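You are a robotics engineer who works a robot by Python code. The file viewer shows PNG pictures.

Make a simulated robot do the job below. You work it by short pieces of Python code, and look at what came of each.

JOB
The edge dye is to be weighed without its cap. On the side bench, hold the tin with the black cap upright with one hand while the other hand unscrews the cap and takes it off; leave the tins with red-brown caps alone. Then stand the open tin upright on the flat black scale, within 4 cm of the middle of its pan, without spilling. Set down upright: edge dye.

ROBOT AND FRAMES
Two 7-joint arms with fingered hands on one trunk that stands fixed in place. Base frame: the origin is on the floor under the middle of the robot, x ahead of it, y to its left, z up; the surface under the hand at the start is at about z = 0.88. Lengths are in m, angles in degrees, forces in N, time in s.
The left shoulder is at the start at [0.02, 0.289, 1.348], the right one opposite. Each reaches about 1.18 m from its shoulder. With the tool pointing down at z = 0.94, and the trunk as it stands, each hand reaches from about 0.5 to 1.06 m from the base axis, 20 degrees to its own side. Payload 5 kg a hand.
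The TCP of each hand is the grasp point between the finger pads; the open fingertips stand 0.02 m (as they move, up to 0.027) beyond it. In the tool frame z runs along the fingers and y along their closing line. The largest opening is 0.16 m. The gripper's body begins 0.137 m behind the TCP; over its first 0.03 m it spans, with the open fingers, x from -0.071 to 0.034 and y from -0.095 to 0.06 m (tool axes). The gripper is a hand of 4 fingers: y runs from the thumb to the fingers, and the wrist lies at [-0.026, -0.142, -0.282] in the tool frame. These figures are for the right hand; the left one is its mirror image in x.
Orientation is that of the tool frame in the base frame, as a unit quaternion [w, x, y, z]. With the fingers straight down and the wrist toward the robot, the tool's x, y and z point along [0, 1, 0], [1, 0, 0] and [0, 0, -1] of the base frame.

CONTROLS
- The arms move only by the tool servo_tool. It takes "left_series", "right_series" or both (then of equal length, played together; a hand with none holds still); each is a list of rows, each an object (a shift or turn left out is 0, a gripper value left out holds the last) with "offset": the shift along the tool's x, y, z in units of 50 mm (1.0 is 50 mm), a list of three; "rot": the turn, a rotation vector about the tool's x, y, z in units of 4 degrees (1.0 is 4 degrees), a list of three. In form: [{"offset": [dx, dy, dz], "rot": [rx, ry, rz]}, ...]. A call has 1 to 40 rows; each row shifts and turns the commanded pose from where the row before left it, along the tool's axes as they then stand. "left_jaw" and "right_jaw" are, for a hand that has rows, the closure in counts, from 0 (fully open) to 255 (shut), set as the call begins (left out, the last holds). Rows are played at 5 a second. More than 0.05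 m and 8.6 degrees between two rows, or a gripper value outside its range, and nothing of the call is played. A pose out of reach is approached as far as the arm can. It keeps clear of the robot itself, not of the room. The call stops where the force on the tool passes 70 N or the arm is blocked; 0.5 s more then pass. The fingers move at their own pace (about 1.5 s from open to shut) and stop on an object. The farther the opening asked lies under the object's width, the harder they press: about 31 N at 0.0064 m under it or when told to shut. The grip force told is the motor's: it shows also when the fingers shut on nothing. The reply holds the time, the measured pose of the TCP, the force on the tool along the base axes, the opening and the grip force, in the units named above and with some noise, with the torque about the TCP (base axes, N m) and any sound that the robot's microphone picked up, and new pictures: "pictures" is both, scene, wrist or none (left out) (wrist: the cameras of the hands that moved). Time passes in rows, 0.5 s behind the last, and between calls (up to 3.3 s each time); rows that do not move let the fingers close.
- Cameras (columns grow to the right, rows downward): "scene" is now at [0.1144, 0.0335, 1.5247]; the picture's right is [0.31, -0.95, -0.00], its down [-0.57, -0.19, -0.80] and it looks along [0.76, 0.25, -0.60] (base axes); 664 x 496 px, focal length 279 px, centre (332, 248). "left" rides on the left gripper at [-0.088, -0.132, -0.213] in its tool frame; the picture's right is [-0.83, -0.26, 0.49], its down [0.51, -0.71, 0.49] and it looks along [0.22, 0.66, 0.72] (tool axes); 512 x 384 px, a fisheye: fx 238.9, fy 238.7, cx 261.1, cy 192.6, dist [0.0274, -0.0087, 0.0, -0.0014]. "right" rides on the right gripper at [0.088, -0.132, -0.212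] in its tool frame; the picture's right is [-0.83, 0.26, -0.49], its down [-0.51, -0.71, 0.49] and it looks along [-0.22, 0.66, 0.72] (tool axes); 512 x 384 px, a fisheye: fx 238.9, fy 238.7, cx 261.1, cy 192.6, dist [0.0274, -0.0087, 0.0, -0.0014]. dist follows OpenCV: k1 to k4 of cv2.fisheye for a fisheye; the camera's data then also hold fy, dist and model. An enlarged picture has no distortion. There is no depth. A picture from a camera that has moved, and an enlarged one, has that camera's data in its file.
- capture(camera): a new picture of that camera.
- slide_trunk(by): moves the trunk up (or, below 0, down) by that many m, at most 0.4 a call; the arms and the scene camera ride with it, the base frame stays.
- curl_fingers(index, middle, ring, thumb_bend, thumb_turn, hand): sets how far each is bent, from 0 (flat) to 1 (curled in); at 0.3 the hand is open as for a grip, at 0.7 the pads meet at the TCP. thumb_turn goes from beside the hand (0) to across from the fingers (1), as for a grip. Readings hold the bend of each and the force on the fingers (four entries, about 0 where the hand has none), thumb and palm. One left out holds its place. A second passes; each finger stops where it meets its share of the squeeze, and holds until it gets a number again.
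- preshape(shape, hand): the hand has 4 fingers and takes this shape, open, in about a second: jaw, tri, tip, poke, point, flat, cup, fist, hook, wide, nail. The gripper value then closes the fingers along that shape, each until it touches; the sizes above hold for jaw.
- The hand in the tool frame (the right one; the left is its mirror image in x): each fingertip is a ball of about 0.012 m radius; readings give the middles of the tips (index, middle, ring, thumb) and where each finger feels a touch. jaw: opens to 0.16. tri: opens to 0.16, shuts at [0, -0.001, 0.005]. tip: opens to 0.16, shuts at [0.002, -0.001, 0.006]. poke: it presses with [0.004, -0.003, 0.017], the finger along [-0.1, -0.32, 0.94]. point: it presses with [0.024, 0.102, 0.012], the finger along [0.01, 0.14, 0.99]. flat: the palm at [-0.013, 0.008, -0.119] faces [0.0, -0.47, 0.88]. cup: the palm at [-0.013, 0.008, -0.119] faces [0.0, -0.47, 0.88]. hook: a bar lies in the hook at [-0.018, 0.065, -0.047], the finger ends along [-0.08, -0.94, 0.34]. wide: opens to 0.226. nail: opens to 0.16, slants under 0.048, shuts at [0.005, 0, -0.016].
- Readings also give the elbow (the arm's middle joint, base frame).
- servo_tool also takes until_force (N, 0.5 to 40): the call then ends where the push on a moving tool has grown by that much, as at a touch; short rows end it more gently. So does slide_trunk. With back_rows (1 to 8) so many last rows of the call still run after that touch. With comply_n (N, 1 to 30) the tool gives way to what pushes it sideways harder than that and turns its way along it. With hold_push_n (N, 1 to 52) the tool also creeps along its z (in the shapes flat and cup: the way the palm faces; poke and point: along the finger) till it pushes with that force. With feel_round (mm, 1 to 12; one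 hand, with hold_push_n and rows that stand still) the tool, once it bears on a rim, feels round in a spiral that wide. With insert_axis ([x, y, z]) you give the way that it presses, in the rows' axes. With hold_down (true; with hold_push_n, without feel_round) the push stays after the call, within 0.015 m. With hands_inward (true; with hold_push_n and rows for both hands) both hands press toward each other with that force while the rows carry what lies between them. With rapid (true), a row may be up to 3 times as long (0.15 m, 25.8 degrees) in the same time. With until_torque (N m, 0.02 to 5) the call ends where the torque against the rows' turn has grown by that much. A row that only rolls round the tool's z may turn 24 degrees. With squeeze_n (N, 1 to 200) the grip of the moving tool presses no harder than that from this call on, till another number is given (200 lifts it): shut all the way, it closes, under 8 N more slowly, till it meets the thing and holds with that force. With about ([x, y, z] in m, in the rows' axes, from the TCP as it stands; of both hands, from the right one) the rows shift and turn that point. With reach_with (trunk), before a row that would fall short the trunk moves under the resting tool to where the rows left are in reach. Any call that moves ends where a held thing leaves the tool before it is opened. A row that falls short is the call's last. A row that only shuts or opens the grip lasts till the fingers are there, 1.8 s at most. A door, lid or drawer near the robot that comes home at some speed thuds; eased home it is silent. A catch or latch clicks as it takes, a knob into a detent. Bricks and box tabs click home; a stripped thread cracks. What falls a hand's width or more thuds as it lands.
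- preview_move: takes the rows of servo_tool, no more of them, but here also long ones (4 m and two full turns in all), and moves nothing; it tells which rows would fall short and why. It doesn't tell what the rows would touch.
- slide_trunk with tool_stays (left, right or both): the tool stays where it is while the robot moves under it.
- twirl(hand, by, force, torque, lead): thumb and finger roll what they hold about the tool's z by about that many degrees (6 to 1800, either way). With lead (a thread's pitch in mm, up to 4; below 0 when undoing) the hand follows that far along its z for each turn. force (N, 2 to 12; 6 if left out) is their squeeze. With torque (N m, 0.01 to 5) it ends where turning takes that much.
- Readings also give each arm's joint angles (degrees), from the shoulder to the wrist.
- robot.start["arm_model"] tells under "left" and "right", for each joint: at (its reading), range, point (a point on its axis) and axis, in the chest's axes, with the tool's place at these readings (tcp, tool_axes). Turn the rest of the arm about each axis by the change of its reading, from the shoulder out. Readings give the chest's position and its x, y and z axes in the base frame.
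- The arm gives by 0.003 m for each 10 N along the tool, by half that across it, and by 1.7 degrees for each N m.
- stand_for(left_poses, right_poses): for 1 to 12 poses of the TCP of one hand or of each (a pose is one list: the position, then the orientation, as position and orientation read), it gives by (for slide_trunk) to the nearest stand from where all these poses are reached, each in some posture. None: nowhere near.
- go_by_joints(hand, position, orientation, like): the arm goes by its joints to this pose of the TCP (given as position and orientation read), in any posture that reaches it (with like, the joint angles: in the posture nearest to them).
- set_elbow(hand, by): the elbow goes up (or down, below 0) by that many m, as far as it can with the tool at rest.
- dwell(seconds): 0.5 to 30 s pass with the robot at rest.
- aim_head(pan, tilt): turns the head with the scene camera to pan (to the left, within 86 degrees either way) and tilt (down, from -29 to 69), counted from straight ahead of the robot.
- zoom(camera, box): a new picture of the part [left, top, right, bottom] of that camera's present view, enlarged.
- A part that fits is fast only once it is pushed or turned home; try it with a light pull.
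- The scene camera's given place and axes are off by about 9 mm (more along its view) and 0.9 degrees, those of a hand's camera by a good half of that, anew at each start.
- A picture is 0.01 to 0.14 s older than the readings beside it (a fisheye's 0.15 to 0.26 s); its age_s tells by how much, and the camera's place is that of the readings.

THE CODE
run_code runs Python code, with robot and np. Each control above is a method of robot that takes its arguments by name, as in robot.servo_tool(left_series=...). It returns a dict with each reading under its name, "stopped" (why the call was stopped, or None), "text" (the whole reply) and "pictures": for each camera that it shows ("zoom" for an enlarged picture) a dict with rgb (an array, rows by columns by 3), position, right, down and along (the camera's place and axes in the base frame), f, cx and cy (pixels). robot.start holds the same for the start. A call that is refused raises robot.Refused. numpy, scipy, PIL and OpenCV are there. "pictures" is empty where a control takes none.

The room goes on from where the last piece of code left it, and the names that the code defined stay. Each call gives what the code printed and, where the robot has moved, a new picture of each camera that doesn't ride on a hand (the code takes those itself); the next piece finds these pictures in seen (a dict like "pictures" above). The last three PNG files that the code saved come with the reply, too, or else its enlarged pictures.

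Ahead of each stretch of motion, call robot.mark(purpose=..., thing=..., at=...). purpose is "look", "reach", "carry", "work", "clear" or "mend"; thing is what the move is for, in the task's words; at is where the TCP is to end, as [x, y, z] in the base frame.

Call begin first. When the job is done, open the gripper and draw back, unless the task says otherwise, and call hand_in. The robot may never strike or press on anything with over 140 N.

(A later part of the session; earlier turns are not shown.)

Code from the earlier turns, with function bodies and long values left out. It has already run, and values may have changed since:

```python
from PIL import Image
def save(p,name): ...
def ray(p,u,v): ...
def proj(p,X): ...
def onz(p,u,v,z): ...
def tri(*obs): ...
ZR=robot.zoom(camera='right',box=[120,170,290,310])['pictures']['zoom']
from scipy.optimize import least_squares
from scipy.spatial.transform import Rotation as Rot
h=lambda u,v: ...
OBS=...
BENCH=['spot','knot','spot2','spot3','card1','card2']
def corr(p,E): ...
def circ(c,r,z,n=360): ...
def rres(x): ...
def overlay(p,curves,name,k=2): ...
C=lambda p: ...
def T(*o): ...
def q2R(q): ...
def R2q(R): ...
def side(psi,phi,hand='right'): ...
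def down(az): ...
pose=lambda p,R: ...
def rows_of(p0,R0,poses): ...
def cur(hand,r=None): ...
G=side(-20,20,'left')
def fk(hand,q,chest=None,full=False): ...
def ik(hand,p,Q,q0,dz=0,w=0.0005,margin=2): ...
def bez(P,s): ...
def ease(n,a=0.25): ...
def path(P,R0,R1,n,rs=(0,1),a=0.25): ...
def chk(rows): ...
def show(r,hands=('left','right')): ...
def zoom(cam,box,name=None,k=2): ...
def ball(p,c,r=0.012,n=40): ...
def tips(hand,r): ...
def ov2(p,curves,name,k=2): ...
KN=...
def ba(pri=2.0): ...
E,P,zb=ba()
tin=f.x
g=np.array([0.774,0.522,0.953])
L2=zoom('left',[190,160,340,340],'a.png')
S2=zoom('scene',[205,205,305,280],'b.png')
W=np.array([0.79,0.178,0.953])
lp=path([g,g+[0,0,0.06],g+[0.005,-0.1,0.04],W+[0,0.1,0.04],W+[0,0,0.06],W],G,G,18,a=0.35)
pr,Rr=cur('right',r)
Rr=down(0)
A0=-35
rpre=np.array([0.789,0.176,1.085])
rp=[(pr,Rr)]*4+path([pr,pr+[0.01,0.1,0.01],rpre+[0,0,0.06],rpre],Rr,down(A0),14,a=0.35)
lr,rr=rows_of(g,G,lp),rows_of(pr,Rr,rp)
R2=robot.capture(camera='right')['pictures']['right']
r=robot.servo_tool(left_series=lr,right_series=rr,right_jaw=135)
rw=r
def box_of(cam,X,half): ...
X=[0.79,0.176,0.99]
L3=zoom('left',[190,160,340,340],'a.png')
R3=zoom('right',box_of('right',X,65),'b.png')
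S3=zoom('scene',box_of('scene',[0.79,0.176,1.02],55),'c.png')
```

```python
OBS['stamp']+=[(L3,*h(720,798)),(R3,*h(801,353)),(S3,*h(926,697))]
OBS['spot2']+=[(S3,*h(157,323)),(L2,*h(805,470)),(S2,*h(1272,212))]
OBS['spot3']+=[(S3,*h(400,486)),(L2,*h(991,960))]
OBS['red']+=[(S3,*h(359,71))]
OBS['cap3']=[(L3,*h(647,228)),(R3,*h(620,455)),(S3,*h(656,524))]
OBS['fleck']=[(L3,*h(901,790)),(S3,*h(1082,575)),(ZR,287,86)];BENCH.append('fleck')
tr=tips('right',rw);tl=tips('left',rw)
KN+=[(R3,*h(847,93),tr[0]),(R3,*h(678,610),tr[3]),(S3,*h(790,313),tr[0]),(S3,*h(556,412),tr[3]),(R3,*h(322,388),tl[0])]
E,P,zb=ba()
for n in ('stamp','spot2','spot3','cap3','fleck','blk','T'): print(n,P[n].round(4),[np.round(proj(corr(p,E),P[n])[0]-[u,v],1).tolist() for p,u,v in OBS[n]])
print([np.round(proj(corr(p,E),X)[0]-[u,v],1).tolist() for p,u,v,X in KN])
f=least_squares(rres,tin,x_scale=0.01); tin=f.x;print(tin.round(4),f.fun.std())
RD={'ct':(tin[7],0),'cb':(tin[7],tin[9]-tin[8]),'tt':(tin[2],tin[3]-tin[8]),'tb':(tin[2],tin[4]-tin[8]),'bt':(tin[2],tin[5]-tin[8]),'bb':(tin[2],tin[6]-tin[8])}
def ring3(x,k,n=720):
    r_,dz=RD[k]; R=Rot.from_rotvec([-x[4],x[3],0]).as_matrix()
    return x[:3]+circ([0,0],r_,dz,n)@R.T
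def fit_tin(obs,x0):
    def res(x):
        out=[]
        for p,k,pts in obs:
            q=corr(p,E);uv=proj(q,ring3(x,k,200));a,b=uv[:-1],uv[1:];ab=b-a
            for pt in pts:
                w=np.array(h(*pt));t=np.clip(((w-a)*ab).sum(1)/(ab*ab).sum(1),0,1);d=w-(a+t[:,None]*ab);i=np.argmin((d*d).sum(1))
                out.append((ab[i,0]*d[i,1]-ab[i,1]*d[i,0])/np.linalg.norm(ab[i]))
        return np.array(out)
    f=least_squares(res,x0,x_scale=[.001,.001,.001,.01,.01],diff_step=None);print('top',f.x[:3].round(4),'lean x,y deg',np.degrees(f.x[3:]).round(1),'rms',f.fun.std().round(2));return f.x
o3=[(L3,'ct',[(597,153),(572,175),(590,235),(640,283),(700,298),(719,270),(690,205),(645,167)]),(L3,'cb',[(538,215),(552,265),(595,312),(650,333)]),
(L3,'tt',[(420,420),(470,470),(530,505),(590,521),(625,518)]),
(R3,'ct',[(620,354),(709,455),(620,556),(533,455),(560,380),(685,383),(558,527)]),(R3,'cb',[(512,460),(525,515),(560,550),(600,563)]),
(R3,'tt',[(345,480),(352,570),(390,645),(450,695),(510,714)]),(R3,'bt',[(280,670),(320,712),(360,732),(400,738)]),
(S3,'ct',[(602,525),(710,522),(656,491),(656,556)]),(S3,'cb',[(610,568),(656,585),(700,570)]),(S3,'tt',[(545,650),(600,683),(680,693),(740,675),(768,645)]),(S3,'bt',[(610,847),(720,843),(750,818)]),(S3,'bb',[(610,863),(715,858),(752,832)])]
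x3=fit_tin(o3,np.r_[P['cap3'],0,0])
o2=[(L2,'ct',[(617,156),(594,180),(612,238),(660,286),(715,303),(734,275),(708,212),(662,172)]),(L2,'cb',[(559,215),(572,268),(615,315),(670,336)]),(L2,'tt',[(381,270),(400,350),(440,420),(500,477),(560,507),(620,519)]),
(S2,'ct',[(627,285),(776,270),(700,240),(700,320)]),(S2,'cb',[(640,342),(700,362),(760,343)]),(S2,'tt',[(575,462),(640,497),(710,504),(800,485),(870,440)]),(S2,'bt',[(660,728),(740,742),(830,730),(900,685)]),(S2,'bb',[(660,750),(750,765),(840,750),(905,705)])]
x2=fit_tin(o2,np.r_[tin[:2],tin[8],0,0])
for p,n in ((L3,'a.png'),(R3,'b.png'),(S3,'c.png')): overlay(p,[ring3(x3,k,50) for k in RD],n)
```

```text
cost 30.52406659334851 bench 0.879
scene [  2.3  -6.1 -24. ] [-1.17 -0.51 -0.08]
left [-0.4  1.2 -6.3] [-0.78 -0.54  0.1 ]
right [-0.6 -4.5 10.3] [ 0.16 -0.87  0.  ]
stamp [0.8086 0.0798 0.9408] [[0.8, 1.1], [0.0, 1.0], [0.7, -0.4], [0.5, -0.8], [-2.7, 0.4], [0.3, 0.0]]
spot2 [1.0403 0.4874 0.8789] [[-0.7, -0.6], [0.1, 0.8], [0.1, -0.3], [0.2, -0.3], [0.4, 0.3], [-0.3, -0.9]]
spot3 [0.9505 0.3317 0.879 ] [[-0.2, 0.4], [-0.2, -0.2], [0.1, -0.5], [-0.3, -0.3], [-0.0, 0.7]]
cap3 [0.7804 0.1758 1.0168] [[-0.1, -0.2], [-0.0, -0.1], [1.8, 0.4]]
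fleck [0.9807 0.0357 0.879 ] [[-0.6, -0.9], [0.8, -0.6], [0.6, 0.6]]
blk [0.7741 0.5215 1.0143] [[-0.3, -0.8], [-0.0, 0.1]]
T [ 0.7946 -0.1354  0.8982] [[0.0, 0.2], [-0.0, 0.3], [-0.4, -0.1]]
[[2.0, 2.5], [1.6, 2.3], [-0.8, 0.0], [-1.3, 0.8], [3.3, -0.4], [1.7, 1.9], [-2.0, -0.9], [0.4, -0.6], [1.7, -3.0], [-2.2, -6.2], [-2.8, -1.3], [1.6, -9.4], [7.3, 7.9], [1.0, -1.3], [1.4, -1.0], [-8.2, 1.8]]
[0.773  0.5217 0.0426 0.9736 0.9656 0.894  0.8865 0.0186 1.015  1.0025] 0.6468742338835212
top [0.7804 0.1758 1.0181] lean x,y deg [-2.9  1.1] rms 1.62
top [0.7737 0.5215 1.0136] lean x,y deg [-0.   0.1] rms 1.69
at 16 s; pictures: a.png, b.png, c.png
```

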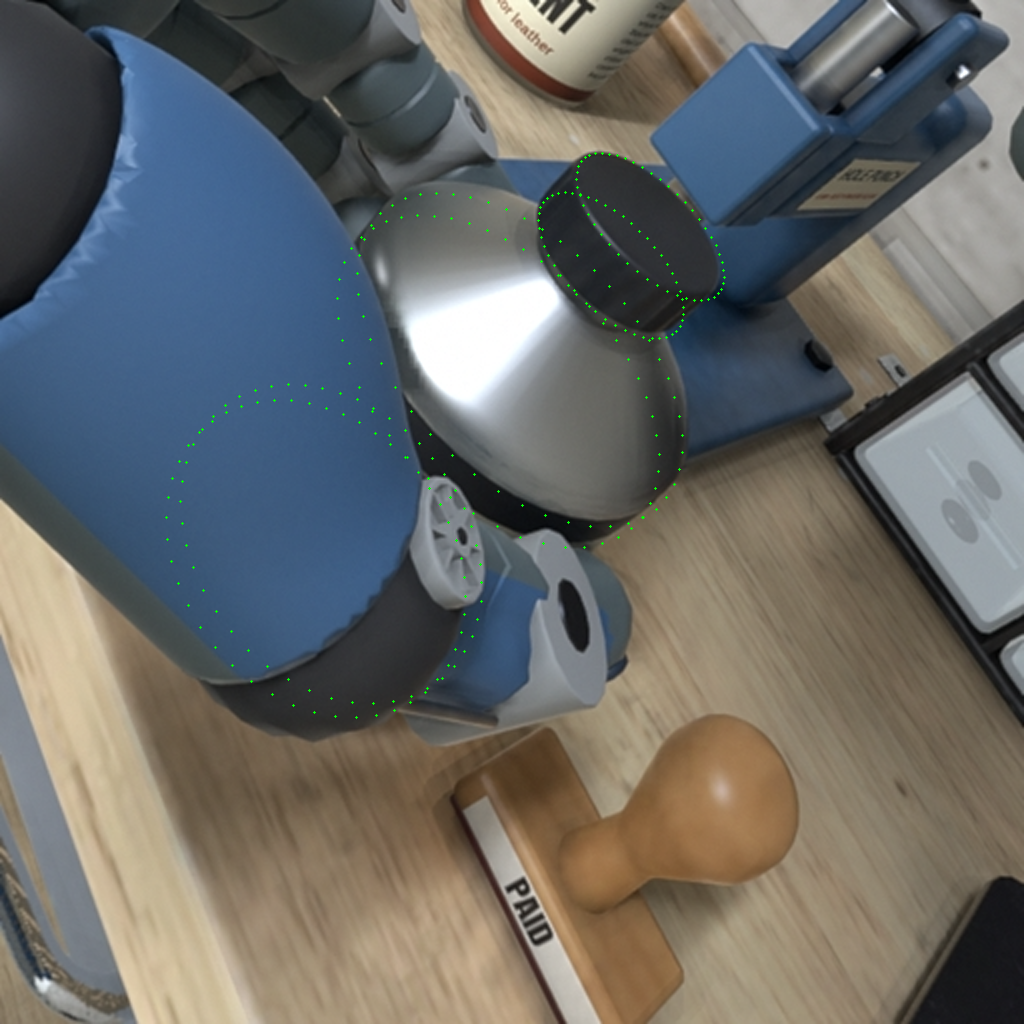

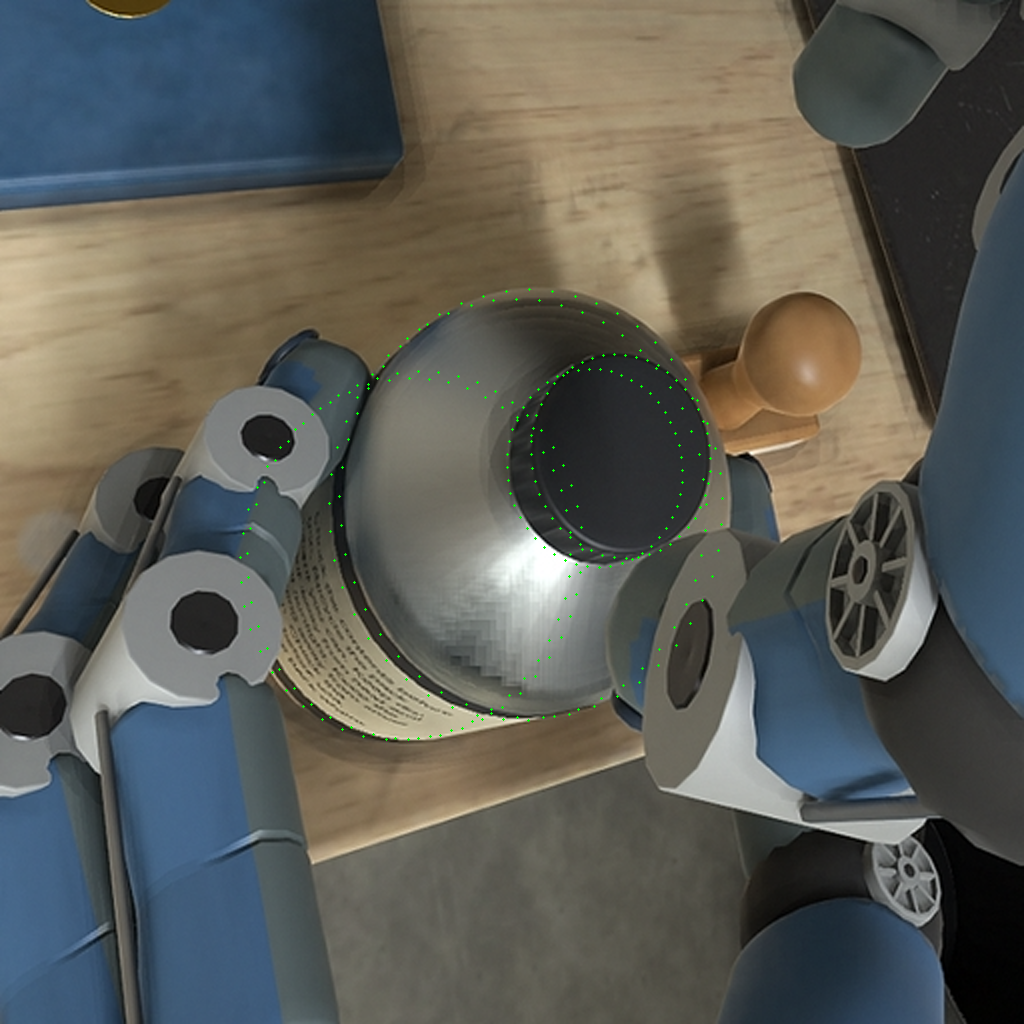

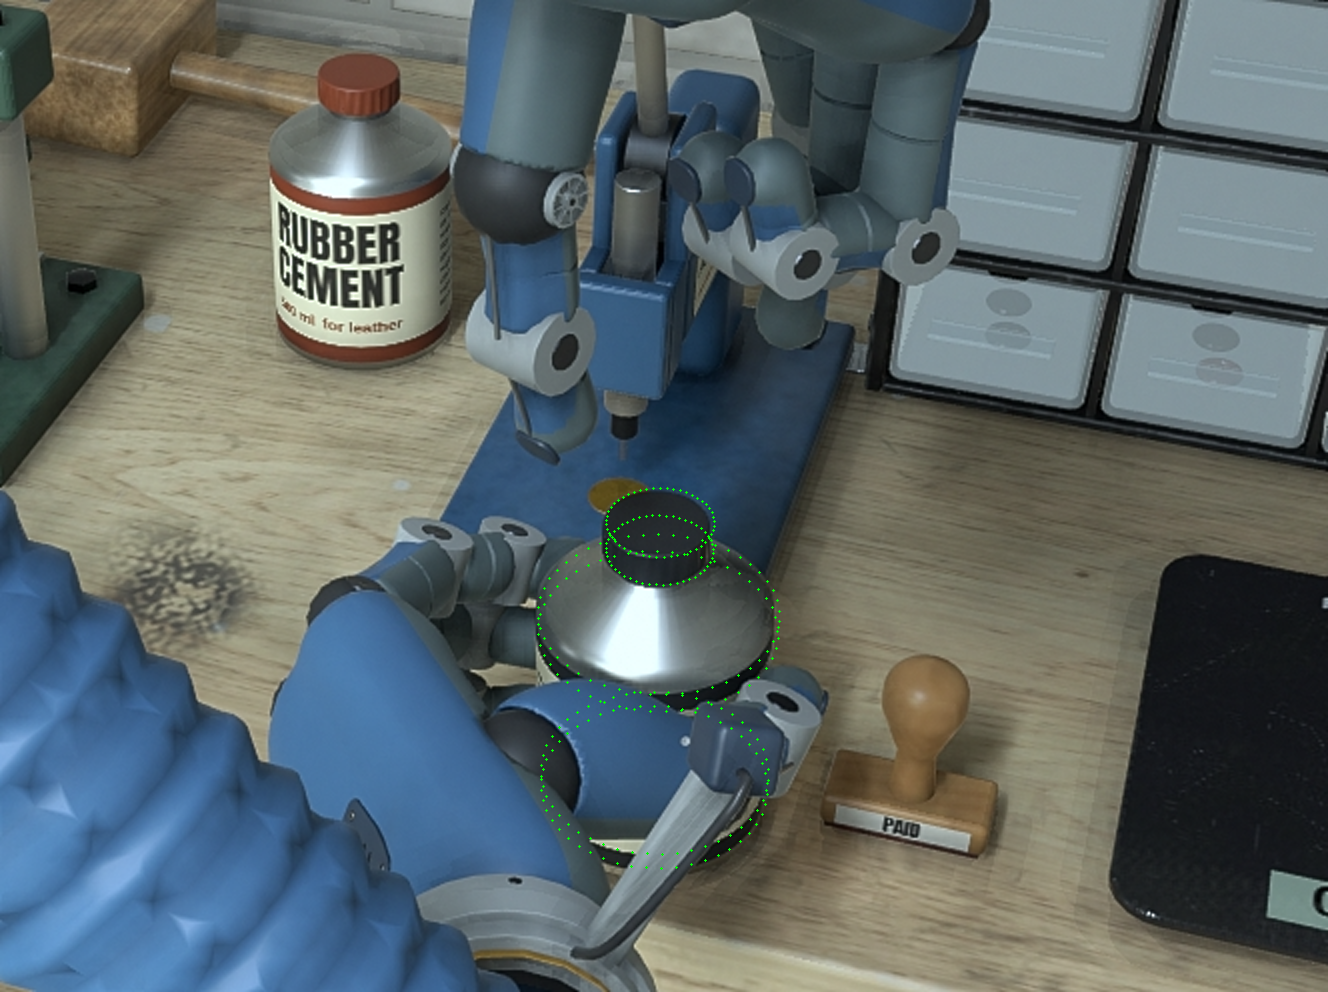

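```python
ax=Rot.from_rotvec([-x3[4],x3[3],0]).apply([0,0,1.])
bot=x3[:3]-0.135*ax; lean=np.r_[ax[:2],0]/np.linalg.norm(ax[:2]); rim=bot+0.041*lean; rim[2]=0.880
rv=np.cross(ax,[0,0,1.])
def turned(p,R,c,rv):
    Q=Rot.from_rotvec(rv).as_matrix(); return c+Q@(p-c),Q@R
lp=[turned(W,G,rim,rv*s) for s in ease(4,0.4)]; lp+=[lp[-1]]*2
W2,G2=lp[-1]
top=turned(x3[:3],np.eye(3),rim,rv)[0];print(top,W2)
pr,Rr=cur('right',rw)
tgt=np.r_[top[:2],1.016]+0.0015*down(A0)[:,1]
rp=path([pr,tgt+[0,0,0.03],tgt],Rr,down(A0),6,a=0.4)
robot.mark(purpose='reach',thing='black cap',at=[float(v) for v in tgt])
r=robot.servo_tool(left_series=rows_of(W,G,lp),right_series=rows_of(pr,Rr,rp),right_jaw=155);show(r);print(tgt)
r4=r
```

```text
[0.78745286 0.1731499  1.01608459] [0.79368204 0.17661158 0.95060186]
t 17.3 stopped None
   left_position [0.7916, 0.1755, 0.9542]
   left_orientation [0.544, 0.147, 0.821, -0.094]
   left_ft_force [0.2, -0.4, 4.8]
   left_torque [0.23, 0.02, 0.06]
   left_opening 0.0729
   left_grip_force 31.0
   left_shape jaw
   left_bend [0.53, 0.52, 0.54, 0.53, 1.0]
   left_finger forces [16.3, 10.0, 4.1, 0.0, 30.5, 0.1]
   left_fingertips [[-0.0111, 0.0456, 0.0067], [0.0189, 0.0495, 0.0061], [0.0476, 0.047, 0.0002], [0.0001, -0.054, 0.0059]]
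   left_touch [[-0.0106, 0.0364, 0.0035], [0.0191, 0.0391, 0.0071], [0.047, 0.0361, 0.0019], [-0.0003, -0.0444, 0.0032]]
   left_joint angles [91.4, 21.3, 45.0, 106.3, 12.1, 91.4, 31.5]
   left_elbow [0.4447, 0.4279, 1.333]
   right_position [0.7881, 0.173, 1.0164]
   right_orientation [0.001, 0.888, 0.46, -0.002]
   right_ft_force [-0.3, 0.7, -0.7]
   right_torque [-0.01, 0.03, 0.02]
   right_opening 0.0612
   right_grip_force 0.0
   right_shape tip
   right_bend [0.54, 0.93, 0.95, 0.55, 1.0]
   right_finger forces [0.0, 0.0, 0.0, 0.0, 0.1, 0.0]
   right_fingertips [[-0.0006, 0.0428, 0.0067], [-0.0154, -0.0054, -0.0739], [-0.0449, -0.0105, -0.0867], [0.0, -0.0452, 0.0038]]
   right_joint angles [103.7, -22.2, 53.4, 47.7, 91.2, 76.6, -75.0]
   right_elbow [0.4154, -0.095, 1.424]
   left joints allow a turn about the tool's z of [230.0, -230.0]
   right joints allow a turn about the tool's z of [0.0, -80.0]
   chest position [0.0107, 0.0033, 1.3453]
[0.78868159 0.17228954 1.016     ]
at 17 s; pictures: scene
```

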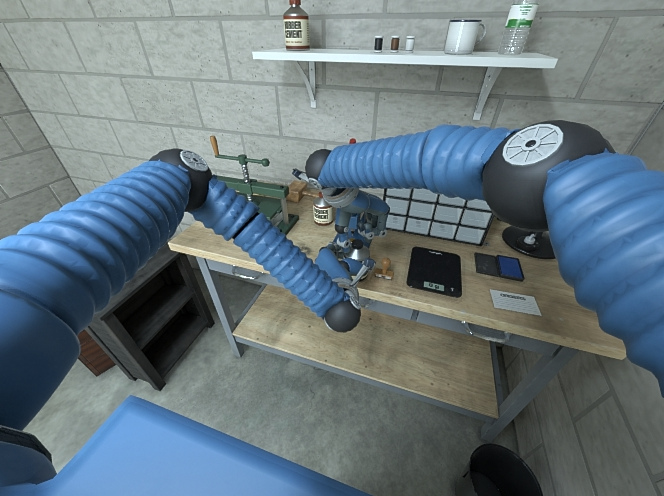

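```python
L4=zoom('left',[215,160,365,310],'a.png')
R4=zoom('right',box_of('right',[0.787,0.173,0.995],70),'b.png')
S4=zoom('scene',box_of('scene',[0.787,0.173,0.98],40),'c.png')
```

```text
at 17 s; pictures: a.png, b.png, c.png
```

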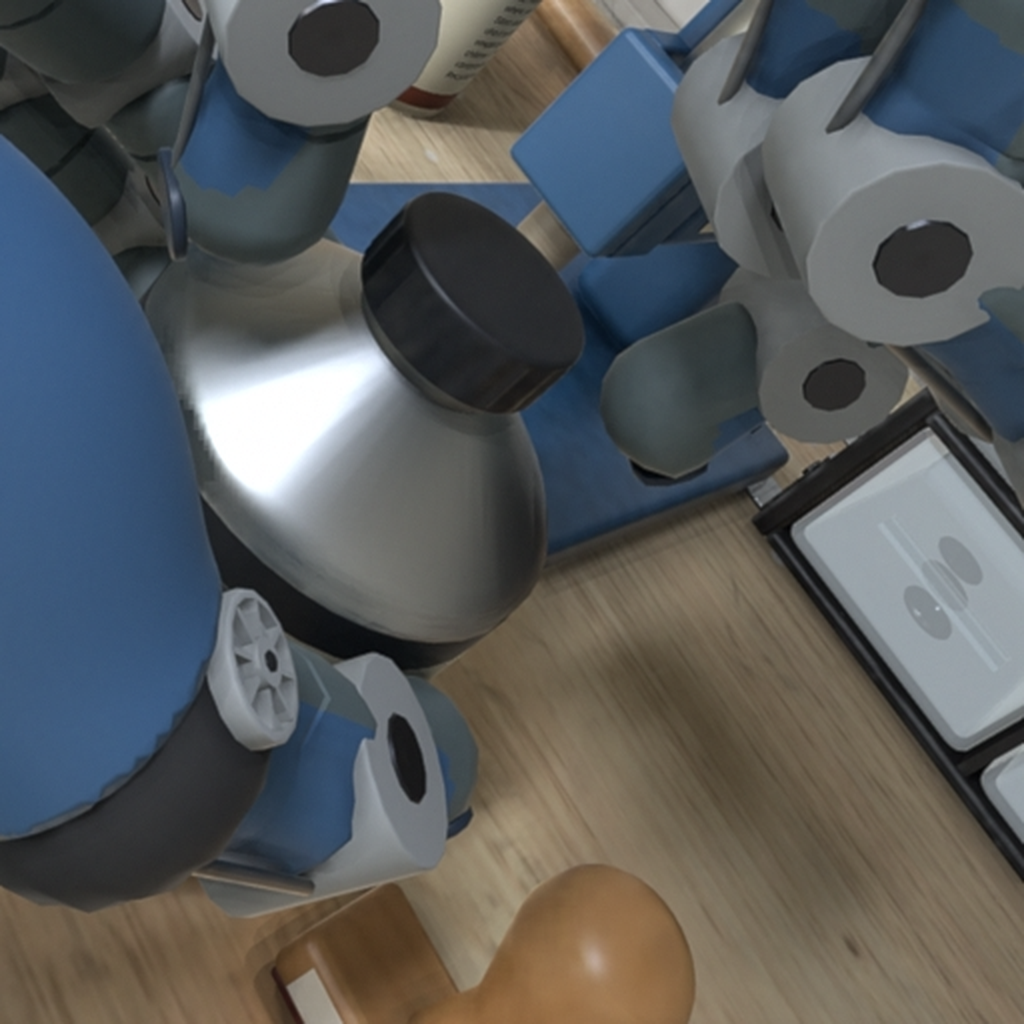

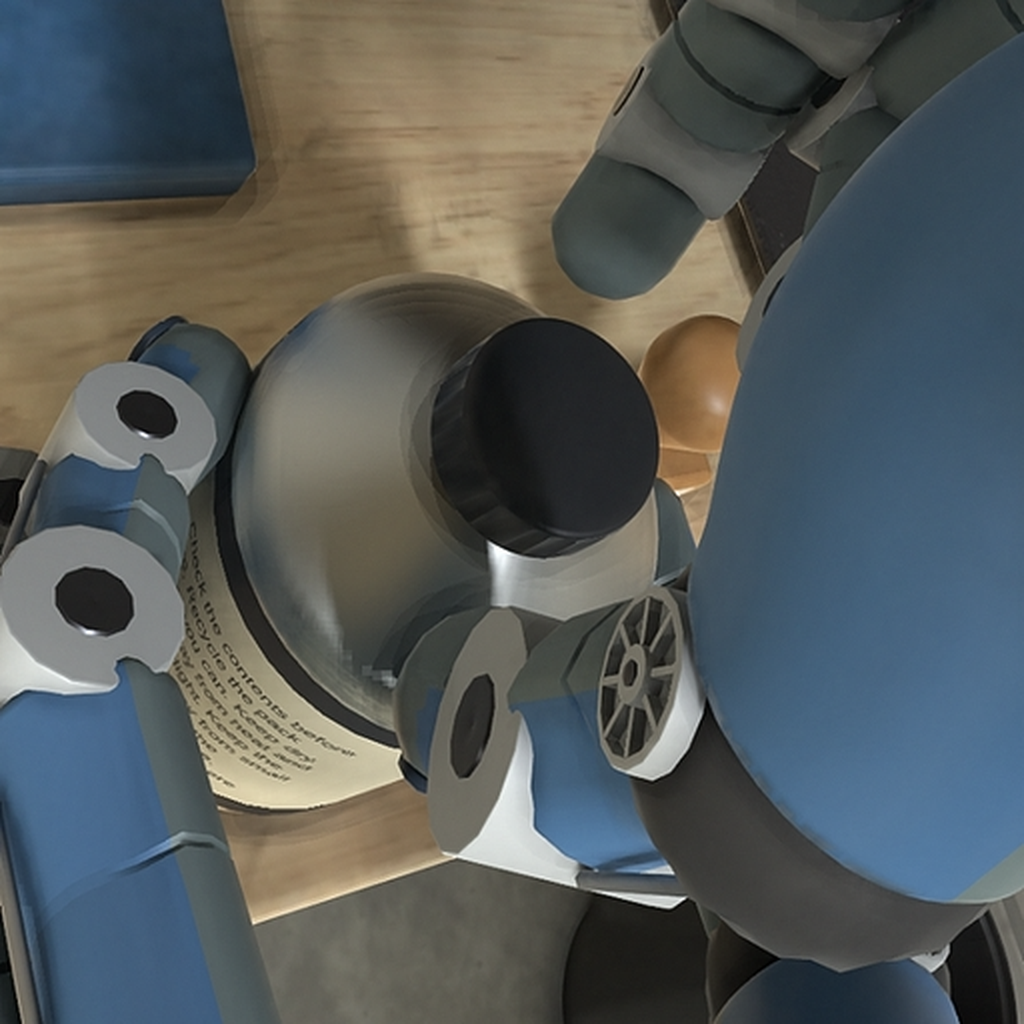

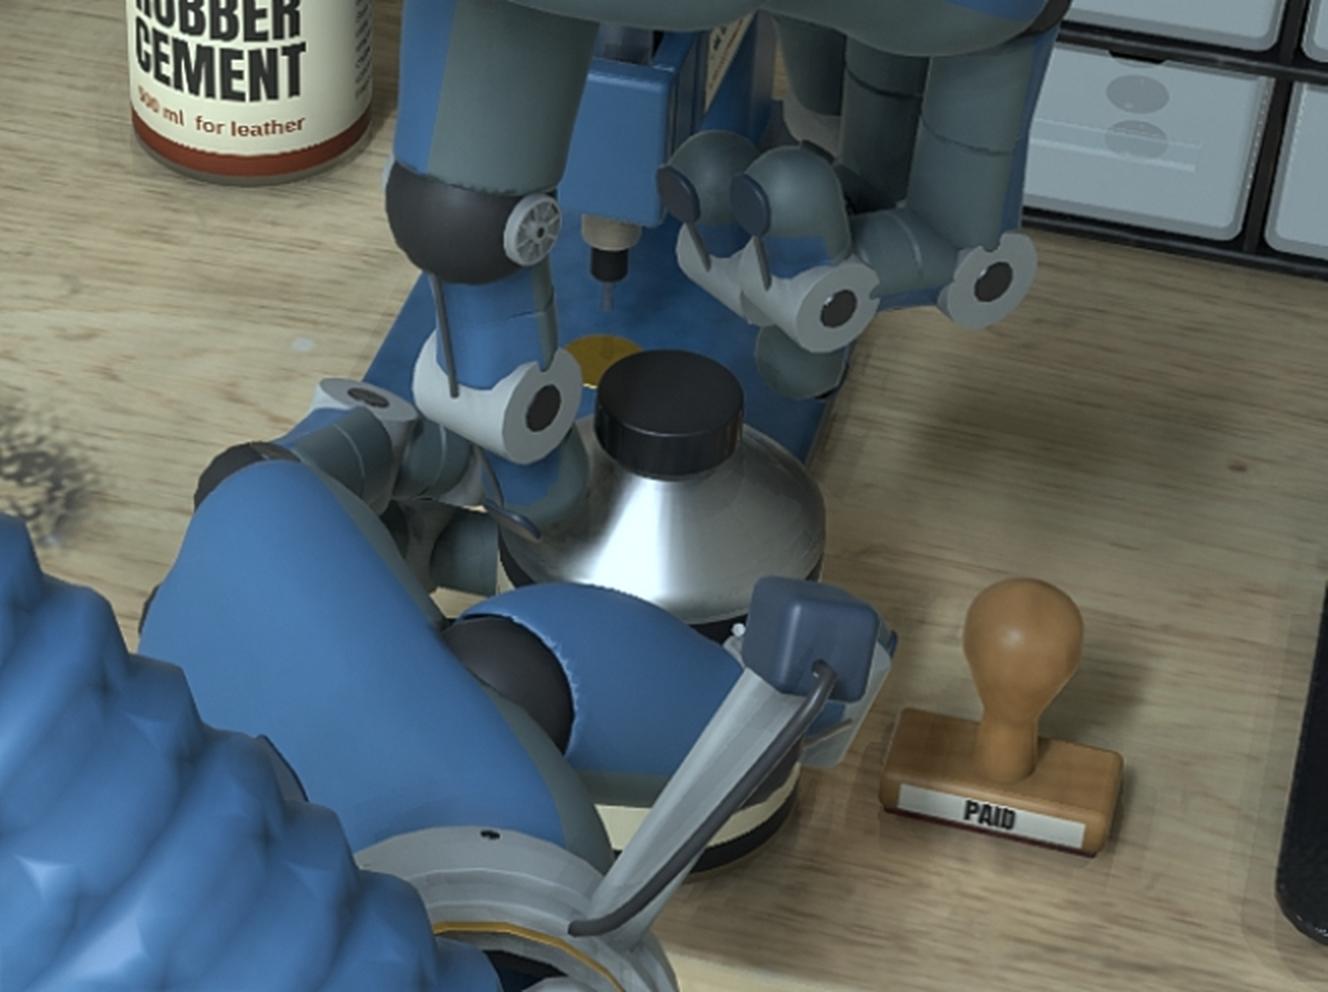

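```python
o4=[(L4,'ct',[(440,193),(405,215),(425,280),(485,340),(560,372),(584,335),(550,265),(495,212)]),(L4,'cb',[(362,270),(380,330),(435,385),(505,413)]),
(L4,'tt',[(215,510),(270,565),(340,612),(420,641),(470,640)]),
(R4,'ct',[(548,319),(659,440),(575,539),(464,420),(490,342),(630,355),(500,505)]),(R4,'cb',[(432,440),(450,500),(490,542),(545,557)]),
(R4,'tt',[(231,480),(240,570),(285,650),(340,705),(390,730)]),(R4,'bt',[(225,799),(270,809),(310,808)]),
(S4,'ct',[(596,397),(744,392),(670,350),(670,437)]),(S4,'cb',[(605,455),(668,479),(730,455)]),(S4,'tt',[(515,560),(740,619)]),(S4,'bt',[(710,849),(760,826),(795,790)]),(S4,'bb',[(700,872),(760,848),(793,815)])]
x4=fit_tin(o4,np.r_[top,0,0])
ti=T((L4,*h(672,405)),(R4,*h(613,238)),(S4,*h(800,355)));tt_=T((L4,*h(262,178)),(R4,*h(480,690)),(S4,*h(537,478)))
ct=T((L4,*h(494,283)),(R4,*h(561,429)),(S4,*h(670,394)))
print(ti,tt_,ct);print(np.round(tips('right',r4),4))
pr,Rr=cur('right',r4)
for n,X in (('index',ti[0]),('thumb',tt_[0]),('captop',ct[0]),('fit',x4[:3])): print(n,(Rr.T@(X-pr)).round(4))
for a in (45,50,55):
    print(a,robot.preview_move(right_series=[{'rot':[0,0,-(a-A0)/4/8]}]*8)['text'])
```

```text
top [0.7877 0.1751 1.0155] lean x,y deg [-0.   1.1] rms 2.09
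(array([0.8218, 0.1487, 1.009 ]), [0.0011, 0.0003, 0.0012]) (array([0.7515, 0.1993, 1.0104]), [0.002, 0.0013, 0.0023]) (array([0.7874, 0.1749, 1.014 ]), [0.0008, 0.0002, 0.0008])
[[0.8227 0.1478 1.0097]
 [0.775  0.1638 1.0904]
 [0.7539 0.1427 1.1033]
 [0.7512 0.1991 1.0126]]
index [-0.0004  0.0415  0.0074]
thumb [ 0.0004 -0.0451  0.006 ]
captop [ 0.0012 -0.0017  0.0024]
fit [ 0.0015 -0.0015  0.0009]
45 every row is in reach
right fingertips at the last pose, as now bent (base frame): [[0.818, 0.203, 1.009], [0.794, 0.158, 1.09], [0.812, 0.133, 1.103], [0.756, 0.141, 1.012]]
50 every row is in reach
right fingertips at the last pose, as now bent (base frame): [[0.815, 0.206, 1.009], [0.796, 0.159, 1.09], [0.815, 0.135, 1.103], [0.759, 0.138, 1.012]]
55 right hand would fall short: row 8 (row 8: joint 7 at its end (1 is at the shoulder); short by 0.0 m and 4.0 degrees; another posture of the arm reaches the last pose; with reach_with the robot looks for a place from which the rows are in reach)
right fingertips at the last pose, as now bent (base frame): [[0.812, 0.208, 1.009], [0.797, 0.159, 1.09], [0.819, 0.138, 1.103], [0.762, 0.136, 1.012]]
at 17 s; pictures: scene
```

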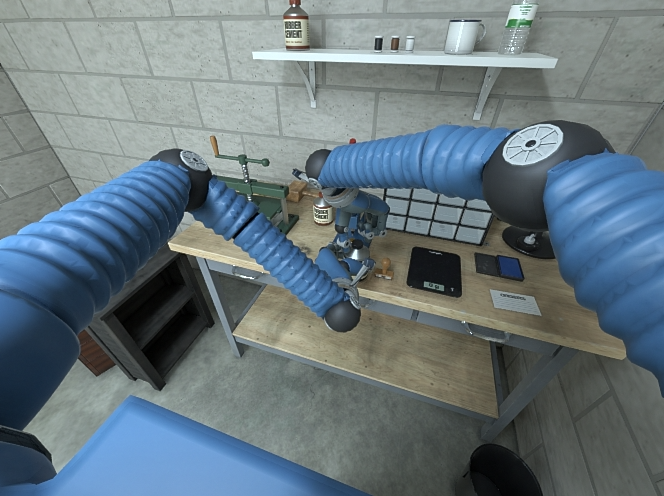

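```python
r=robot.servo_tool(right_series=[{'offset':[0.001/0.05,0,0.0025/0.05]},{},{},{}],right_jaw=255);show(r)
r5=r
```

```text
t 18.6 stopped None
   left_position [0.7917, 0.1755, 0.9542]
   left_orientation [0.544, 0.147, 0.821, -0.094]
   left_ft_force [-1.5, -0.4, 4.1]
   left_mean force [-0.94, 0.18, 4.32]
   left_torque [0.22, 0.01, 0.01]
   left_opening 0.0729
   left_grip_force 31.4
   left_shape jaw
   left_bend [0.53, 0.52, 0.54, 0.53, 1.0]
   left_finger forces [16.5, 10.2, 4.3, 0.0, 30.2, 0.0]
   left_fingertips [[-0.0111, 0.0456, 0.0067], [0.0189, 0.0495, 0.0061], [0.0476, 0.047, 0.0002], [0.0001, -0.054, 0.0059]]
   left_touch [[-0.0103, 0.0371, 0.0037], [0.0191, 0.0385, 0.0071], [0.0465, 0.0351, 0.0026], [0.0002, -0.0439, 0.0036]]
   left_joint angles [91.4, 21.3, 45.0, 106.3, 12.1, 91.4, 31.5]
   left_elbow [0.4447, 0.4279, 1.333]
   right_position [0.7886, 0.1736, 1.0147]
   right_orientation [0.001, 0.888, 0.46, -0.001]
   right_ft_force [0.3, 0.0, 0.7]
   right_mean force [0.48, -0.09, 0.11]
   right_torque [-0.02, -0.05, -0.01]
   right_opening 0.0311
   right_grip_force 21.6
   right_shape tip
   right_bend [0.61, 0.93, 0.95, 0.61, 1.0]
   right_finger forces [2.4, 0.0, 0.0, 0.1, 2.1, 0.1]
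   right_fingertips [[0.0015, 0.0275, 0.0072], [-0.0154, -0.0054, -0.0739], [-0.0449, -0.0105, -0.0867], [-0.0004, -0.0312, 0.0044]]
   right_touch [[-0.0002, 0.0177, 0.0076], None, None, [0.0018, -0.0191, 0.0035]]
   right_joint angles [103.5, -22.3, 53.3, 47.5, 91.1, 76.5, -75.0]
   right_elbow [0.4163, -0.0933, 1.4198]
   right joints allow a turn about the tool's z of [0.0, -80.0]
   chest position [0.0108, 0.0033, 1.3453]
at 19 s; pictures: scene
```

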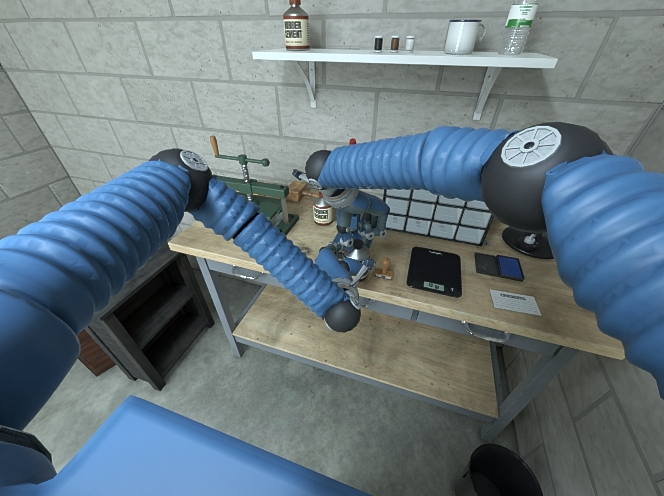

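```python
R5=zoom('right',box_of('right',[0.787,0.173,0.995],70))
robot.mark(purpose='work',thing='black cap',at=[0.788,0.174,1.015])
d=np.diff(np.r_[0,ease(9,0.3)])
rows=[{},{}]+[{'offset':[0,0,float(-0.0007*s/0.05)],'rot':[0,0,float(-83*s/4)]} for s in d]
r=robot.servo_tool(right_series=rows,about=[0.0005,-0.001,0],until_torque=1.8);show(r)
r6=r
L6=zoom('left',[215,160,365,310],'a.png')
R6=zoom('right',box_of('right',[0.787,0.173,0.995],70),'b.png')
S6=zoom('scene',box_of('scene',[0.787,0.173,0.98],40),'c.png')
```

```text
t 21.3 stopped None
   left_position [0.7918, 0.1755, 0.9545]
   left_orientation [0.542, 0.145, 0.823, -0.094]
   left_ft_force [-0.4, -0.4, 4.5]
   left_torque [0.17, 0.01, 0.01]
   left_opening 0.0718
   left_grip_force 31.2
   left_shape jaw
   left_bend [0.53, 0.52, 0.54, 0.52, 1.0]
   left_finger forces [15.9, 9.3, 5.5, 0.0, 29.9, 0.0]
   left_fingertips [[-0.0095, 0.0458, 0.0059], [0.0196, 0.0478, 0.0059], [0.0481, 0.0444, 0.0002], [0.0001, -0.054, 0.0059]]
   left_touch [[-0.0097, 0.0367, 0.0042], [0.0187, 0.0395, 0.0059], [0.0474, 0.036, 0.0017], [0.001, -0.0439, 0.003]]
   left_joint angles [91.5, 21.4, 45.0, 106.4, 12.1, 91.4, 31.6]
   left_elbow [0.4451, 0.4298, 1.3315]
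   right_position [0.7882, 0.1751, 1.0142]
   right_orientation [-0.001, 0.355, 0.935, 0.002]
   right_ft_force [0.3, 0.9, 0.3]
   right_torque [0.13, -0.09, -0.01]
   right_opening 0.029
   right_grip_force 31.4
   right_shape tip
   right_bend [0.63, 1.0, 1.0, 0.61, 1.0]
   right_finger forces [29.2, 0.0, 0.0, 0.0, 29.0, 0.1]
   right_fingertips [[0.003, 0.025, 0.0075], [-0.0146, -0.0034, -0.0922], [-0.0453, -0.0077, -0.1029], [-0.0032, -0.0305, 0.0035]]
   right_touch [[0.0014, 0.0176, 0.0065], None, None, [-0.0004, -0.0195, 0.0034]]
   right_joint angles [98.6, 2.5, 68.3, 64.9, 97.4, 38.2, -164.2]
   right_elbow [0.4649, -0.2744, 1.4009]
   right joints allow a turn about the tool's z of [80.0, 0.0]
   chest position [0.0104, 0.0022, 1.3447]
at 21 s; pictures: scene, a.png, b.png, c.png
```

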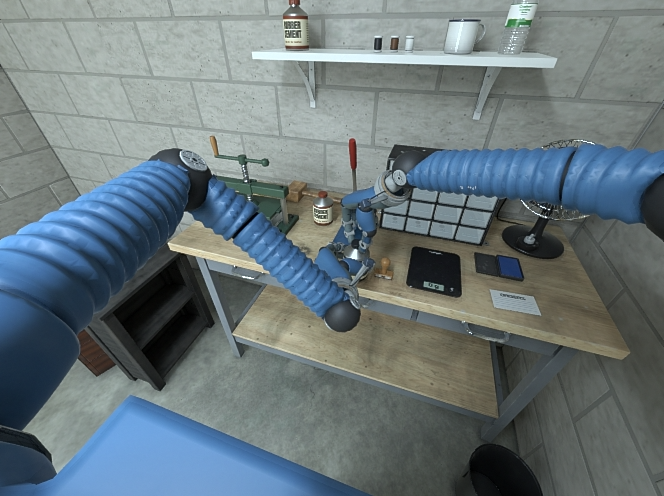

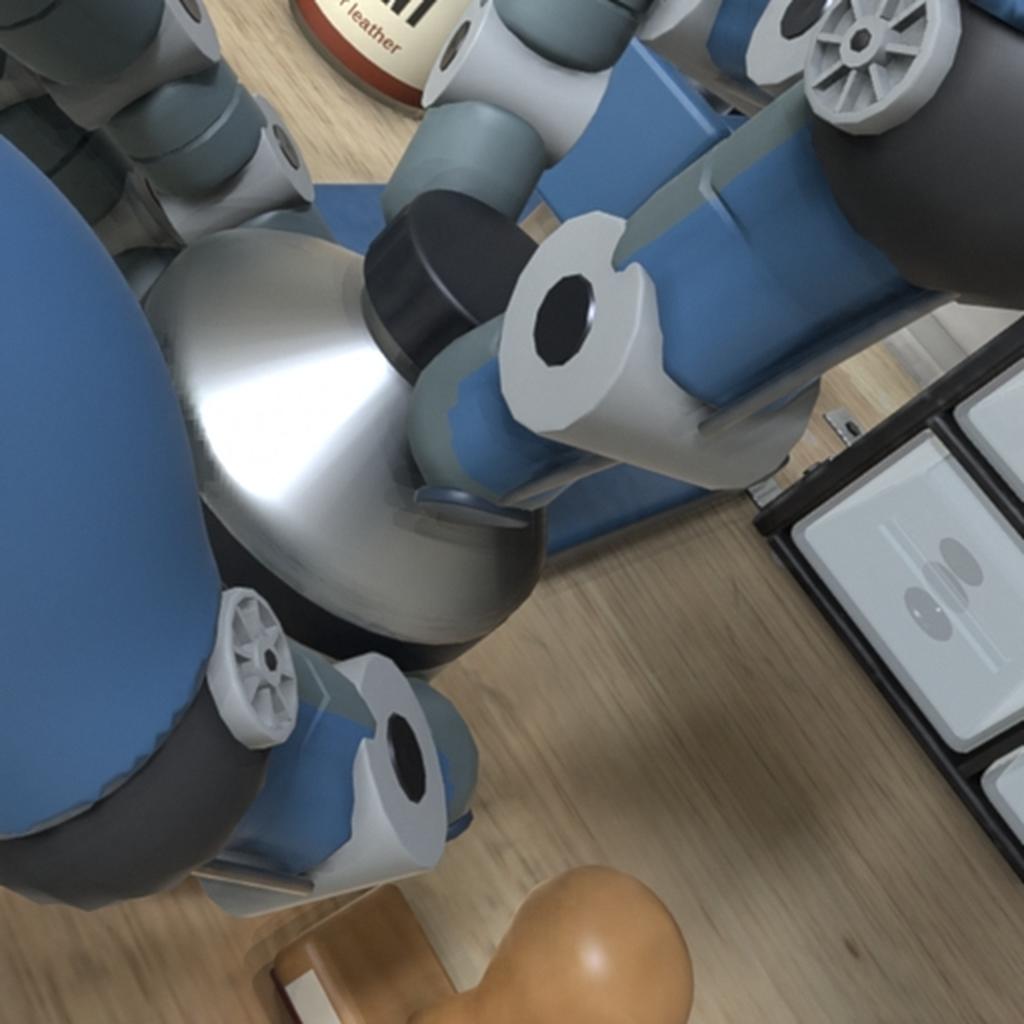

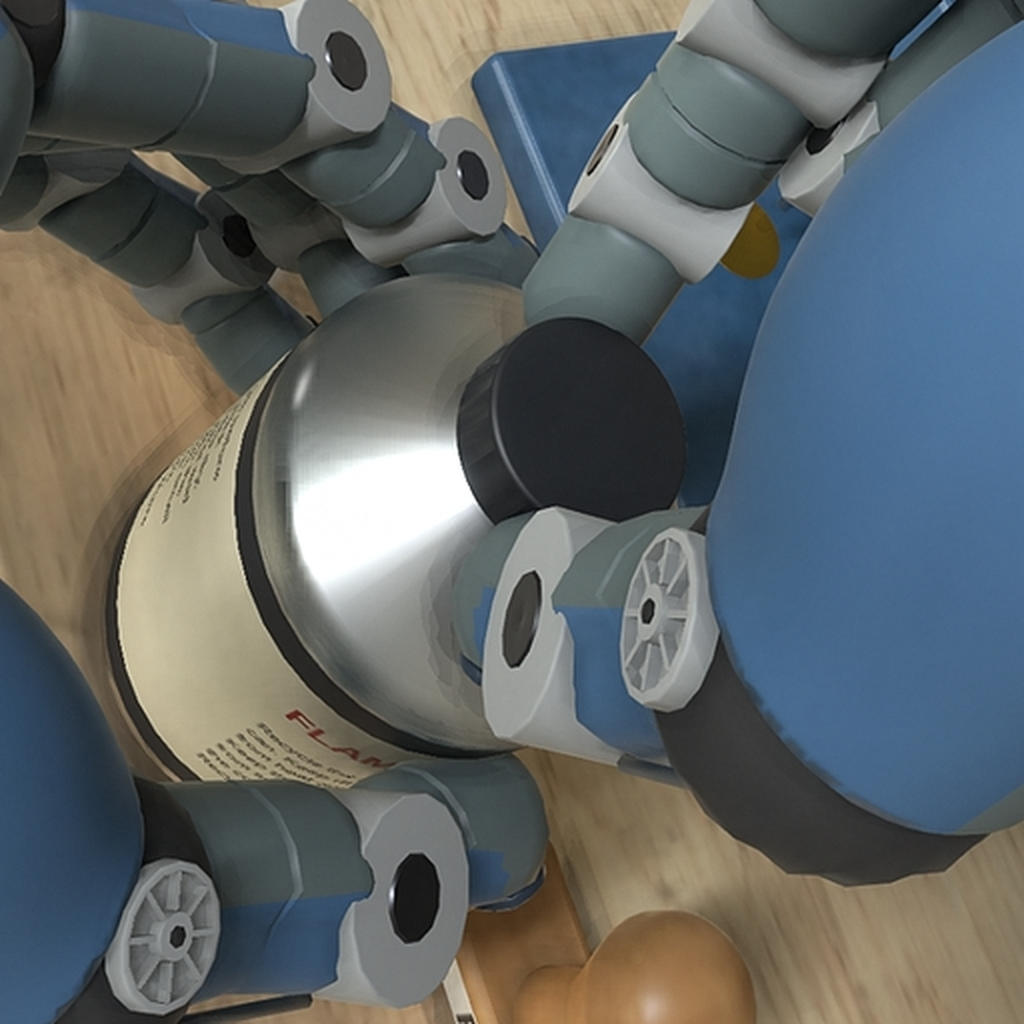

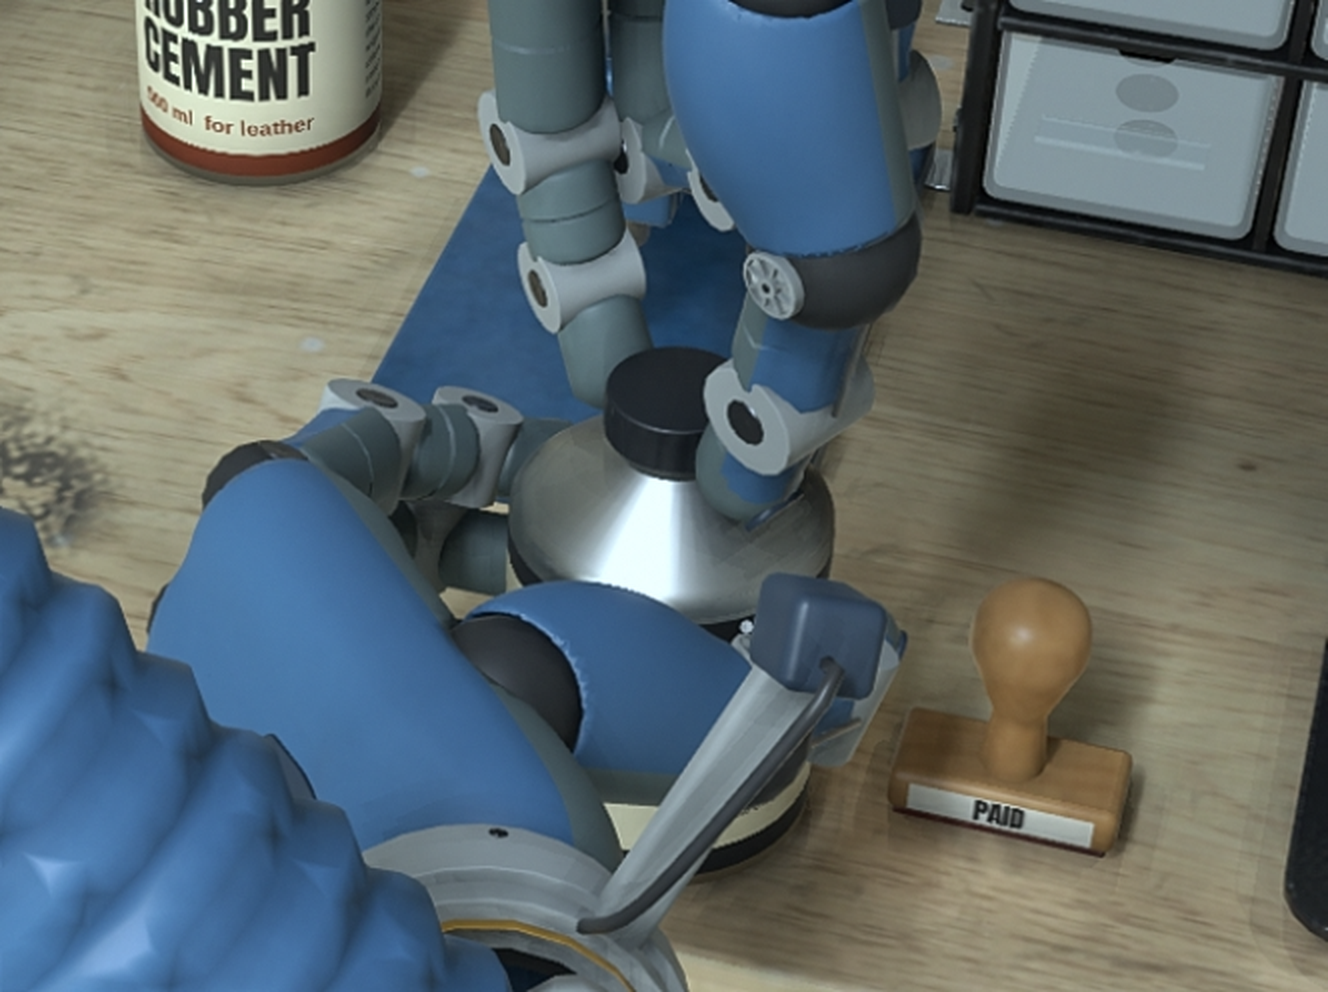

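```python
robot.mark(purpose='work',thing='black cap',at=[0.788,0.175,1.02])
r=robot.twirl(hand='right',by=-720,lead=-3,force=8);print(r['text'])
r7=r
L7=zoom('left',[215,160,365,310],'a.png')
R7=zoom('right',box_of('right',[0.787,0.173,0.995],70),'b.png')
S7=zoom('scene',box_of('scene',[0.787,0.173,0.98],40),'c.png')
```

```text
time_s: 65.5
left_position: [0.7921, 0.1757, 0.9541]
left_orientation: [0.543, 0.147, 0.821, -0.095]
left_ft_force: [0.2, 0.2, 3.1]
left_torque: [0.23, 0.0, 0.02]
left_opening: 0.0717
left_grip_force: 30.6
left_shape: jaw
left_bend: [0.53, 0.52, 0.54, 0.53, 1.0]
left_finger forces: [15.4, 9.8, 4.9, 0.1, 30.4, 0.0]
left_fingertips: [[-0.0107, 0.0455, 0.0058], [0.0196, 0.0478, 0.0059], [0.0481, 0.0444, 0.0002], [0.0001, -0.054, 0.0059]]
left_touch: [[-0.0107, 0.037, 0.0044], [0.018, 0.0386, 0.0058], [0.0473, 0.0362, 0.0022], [0.0004, -0.0434, 0.0028]]
left_joint angles: [91.5, 21.4, 44.9, 106.3, 12.0, 91.3, 31.6]
left_elbow: [0.4485, 0.431, 1.3331]
right_position: [0.79, 0.1735, 1.0199]
right_orientation: [-0.005, 0.511, 0.859, -0.007]
right_ft_force: [-0.4, 0.0, -0.5]
right_torque: [-0.01, 0.01, 0.02]
right_opening: 0.0341
right_grip_force: 3.8
right_shape: tip
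right_bend: [0.62, 0.99, 1.0, 0.6, 1.0]
right_finger forces: [3.5, 0.0, 0.0, 0.1, 3.5, 0.0]
right_fingertips: [[0.0028, 0.0258, 0.0062], [-0.0148, -0.0059, -0.0874], [-0.0444, -0.0089, -0.0982], [0.0003, -0.0322, 0.0035]]
right_touch: [[0.0013, 0.0162, 0.0067], -, -, [0.0005, -0.0195, 0.0044]]
right_joint angles: [105.2, -2.0, 59.8, 68.4, 87.6, 40.8, -129.6]
right_elbow: [0.4542, -0.2444, 1.4443]
trunk travel left (down, up): [-0.348, 0.342]
chest position: [0.0103, 0.0023, 1.3447]
chest axes: [[1.0, 0.0, -0.0086], [0.0, 1.0, -0.0018], [0.0086, 0.0018, 1.0]]
head pan, tilt: [18.0, 36.6]
fingers rolled: -140.0
strokes: 4
stopped: it has come off its thread and is still held
at 65 s; pictures: scene, a.png, b.png, c.png
```

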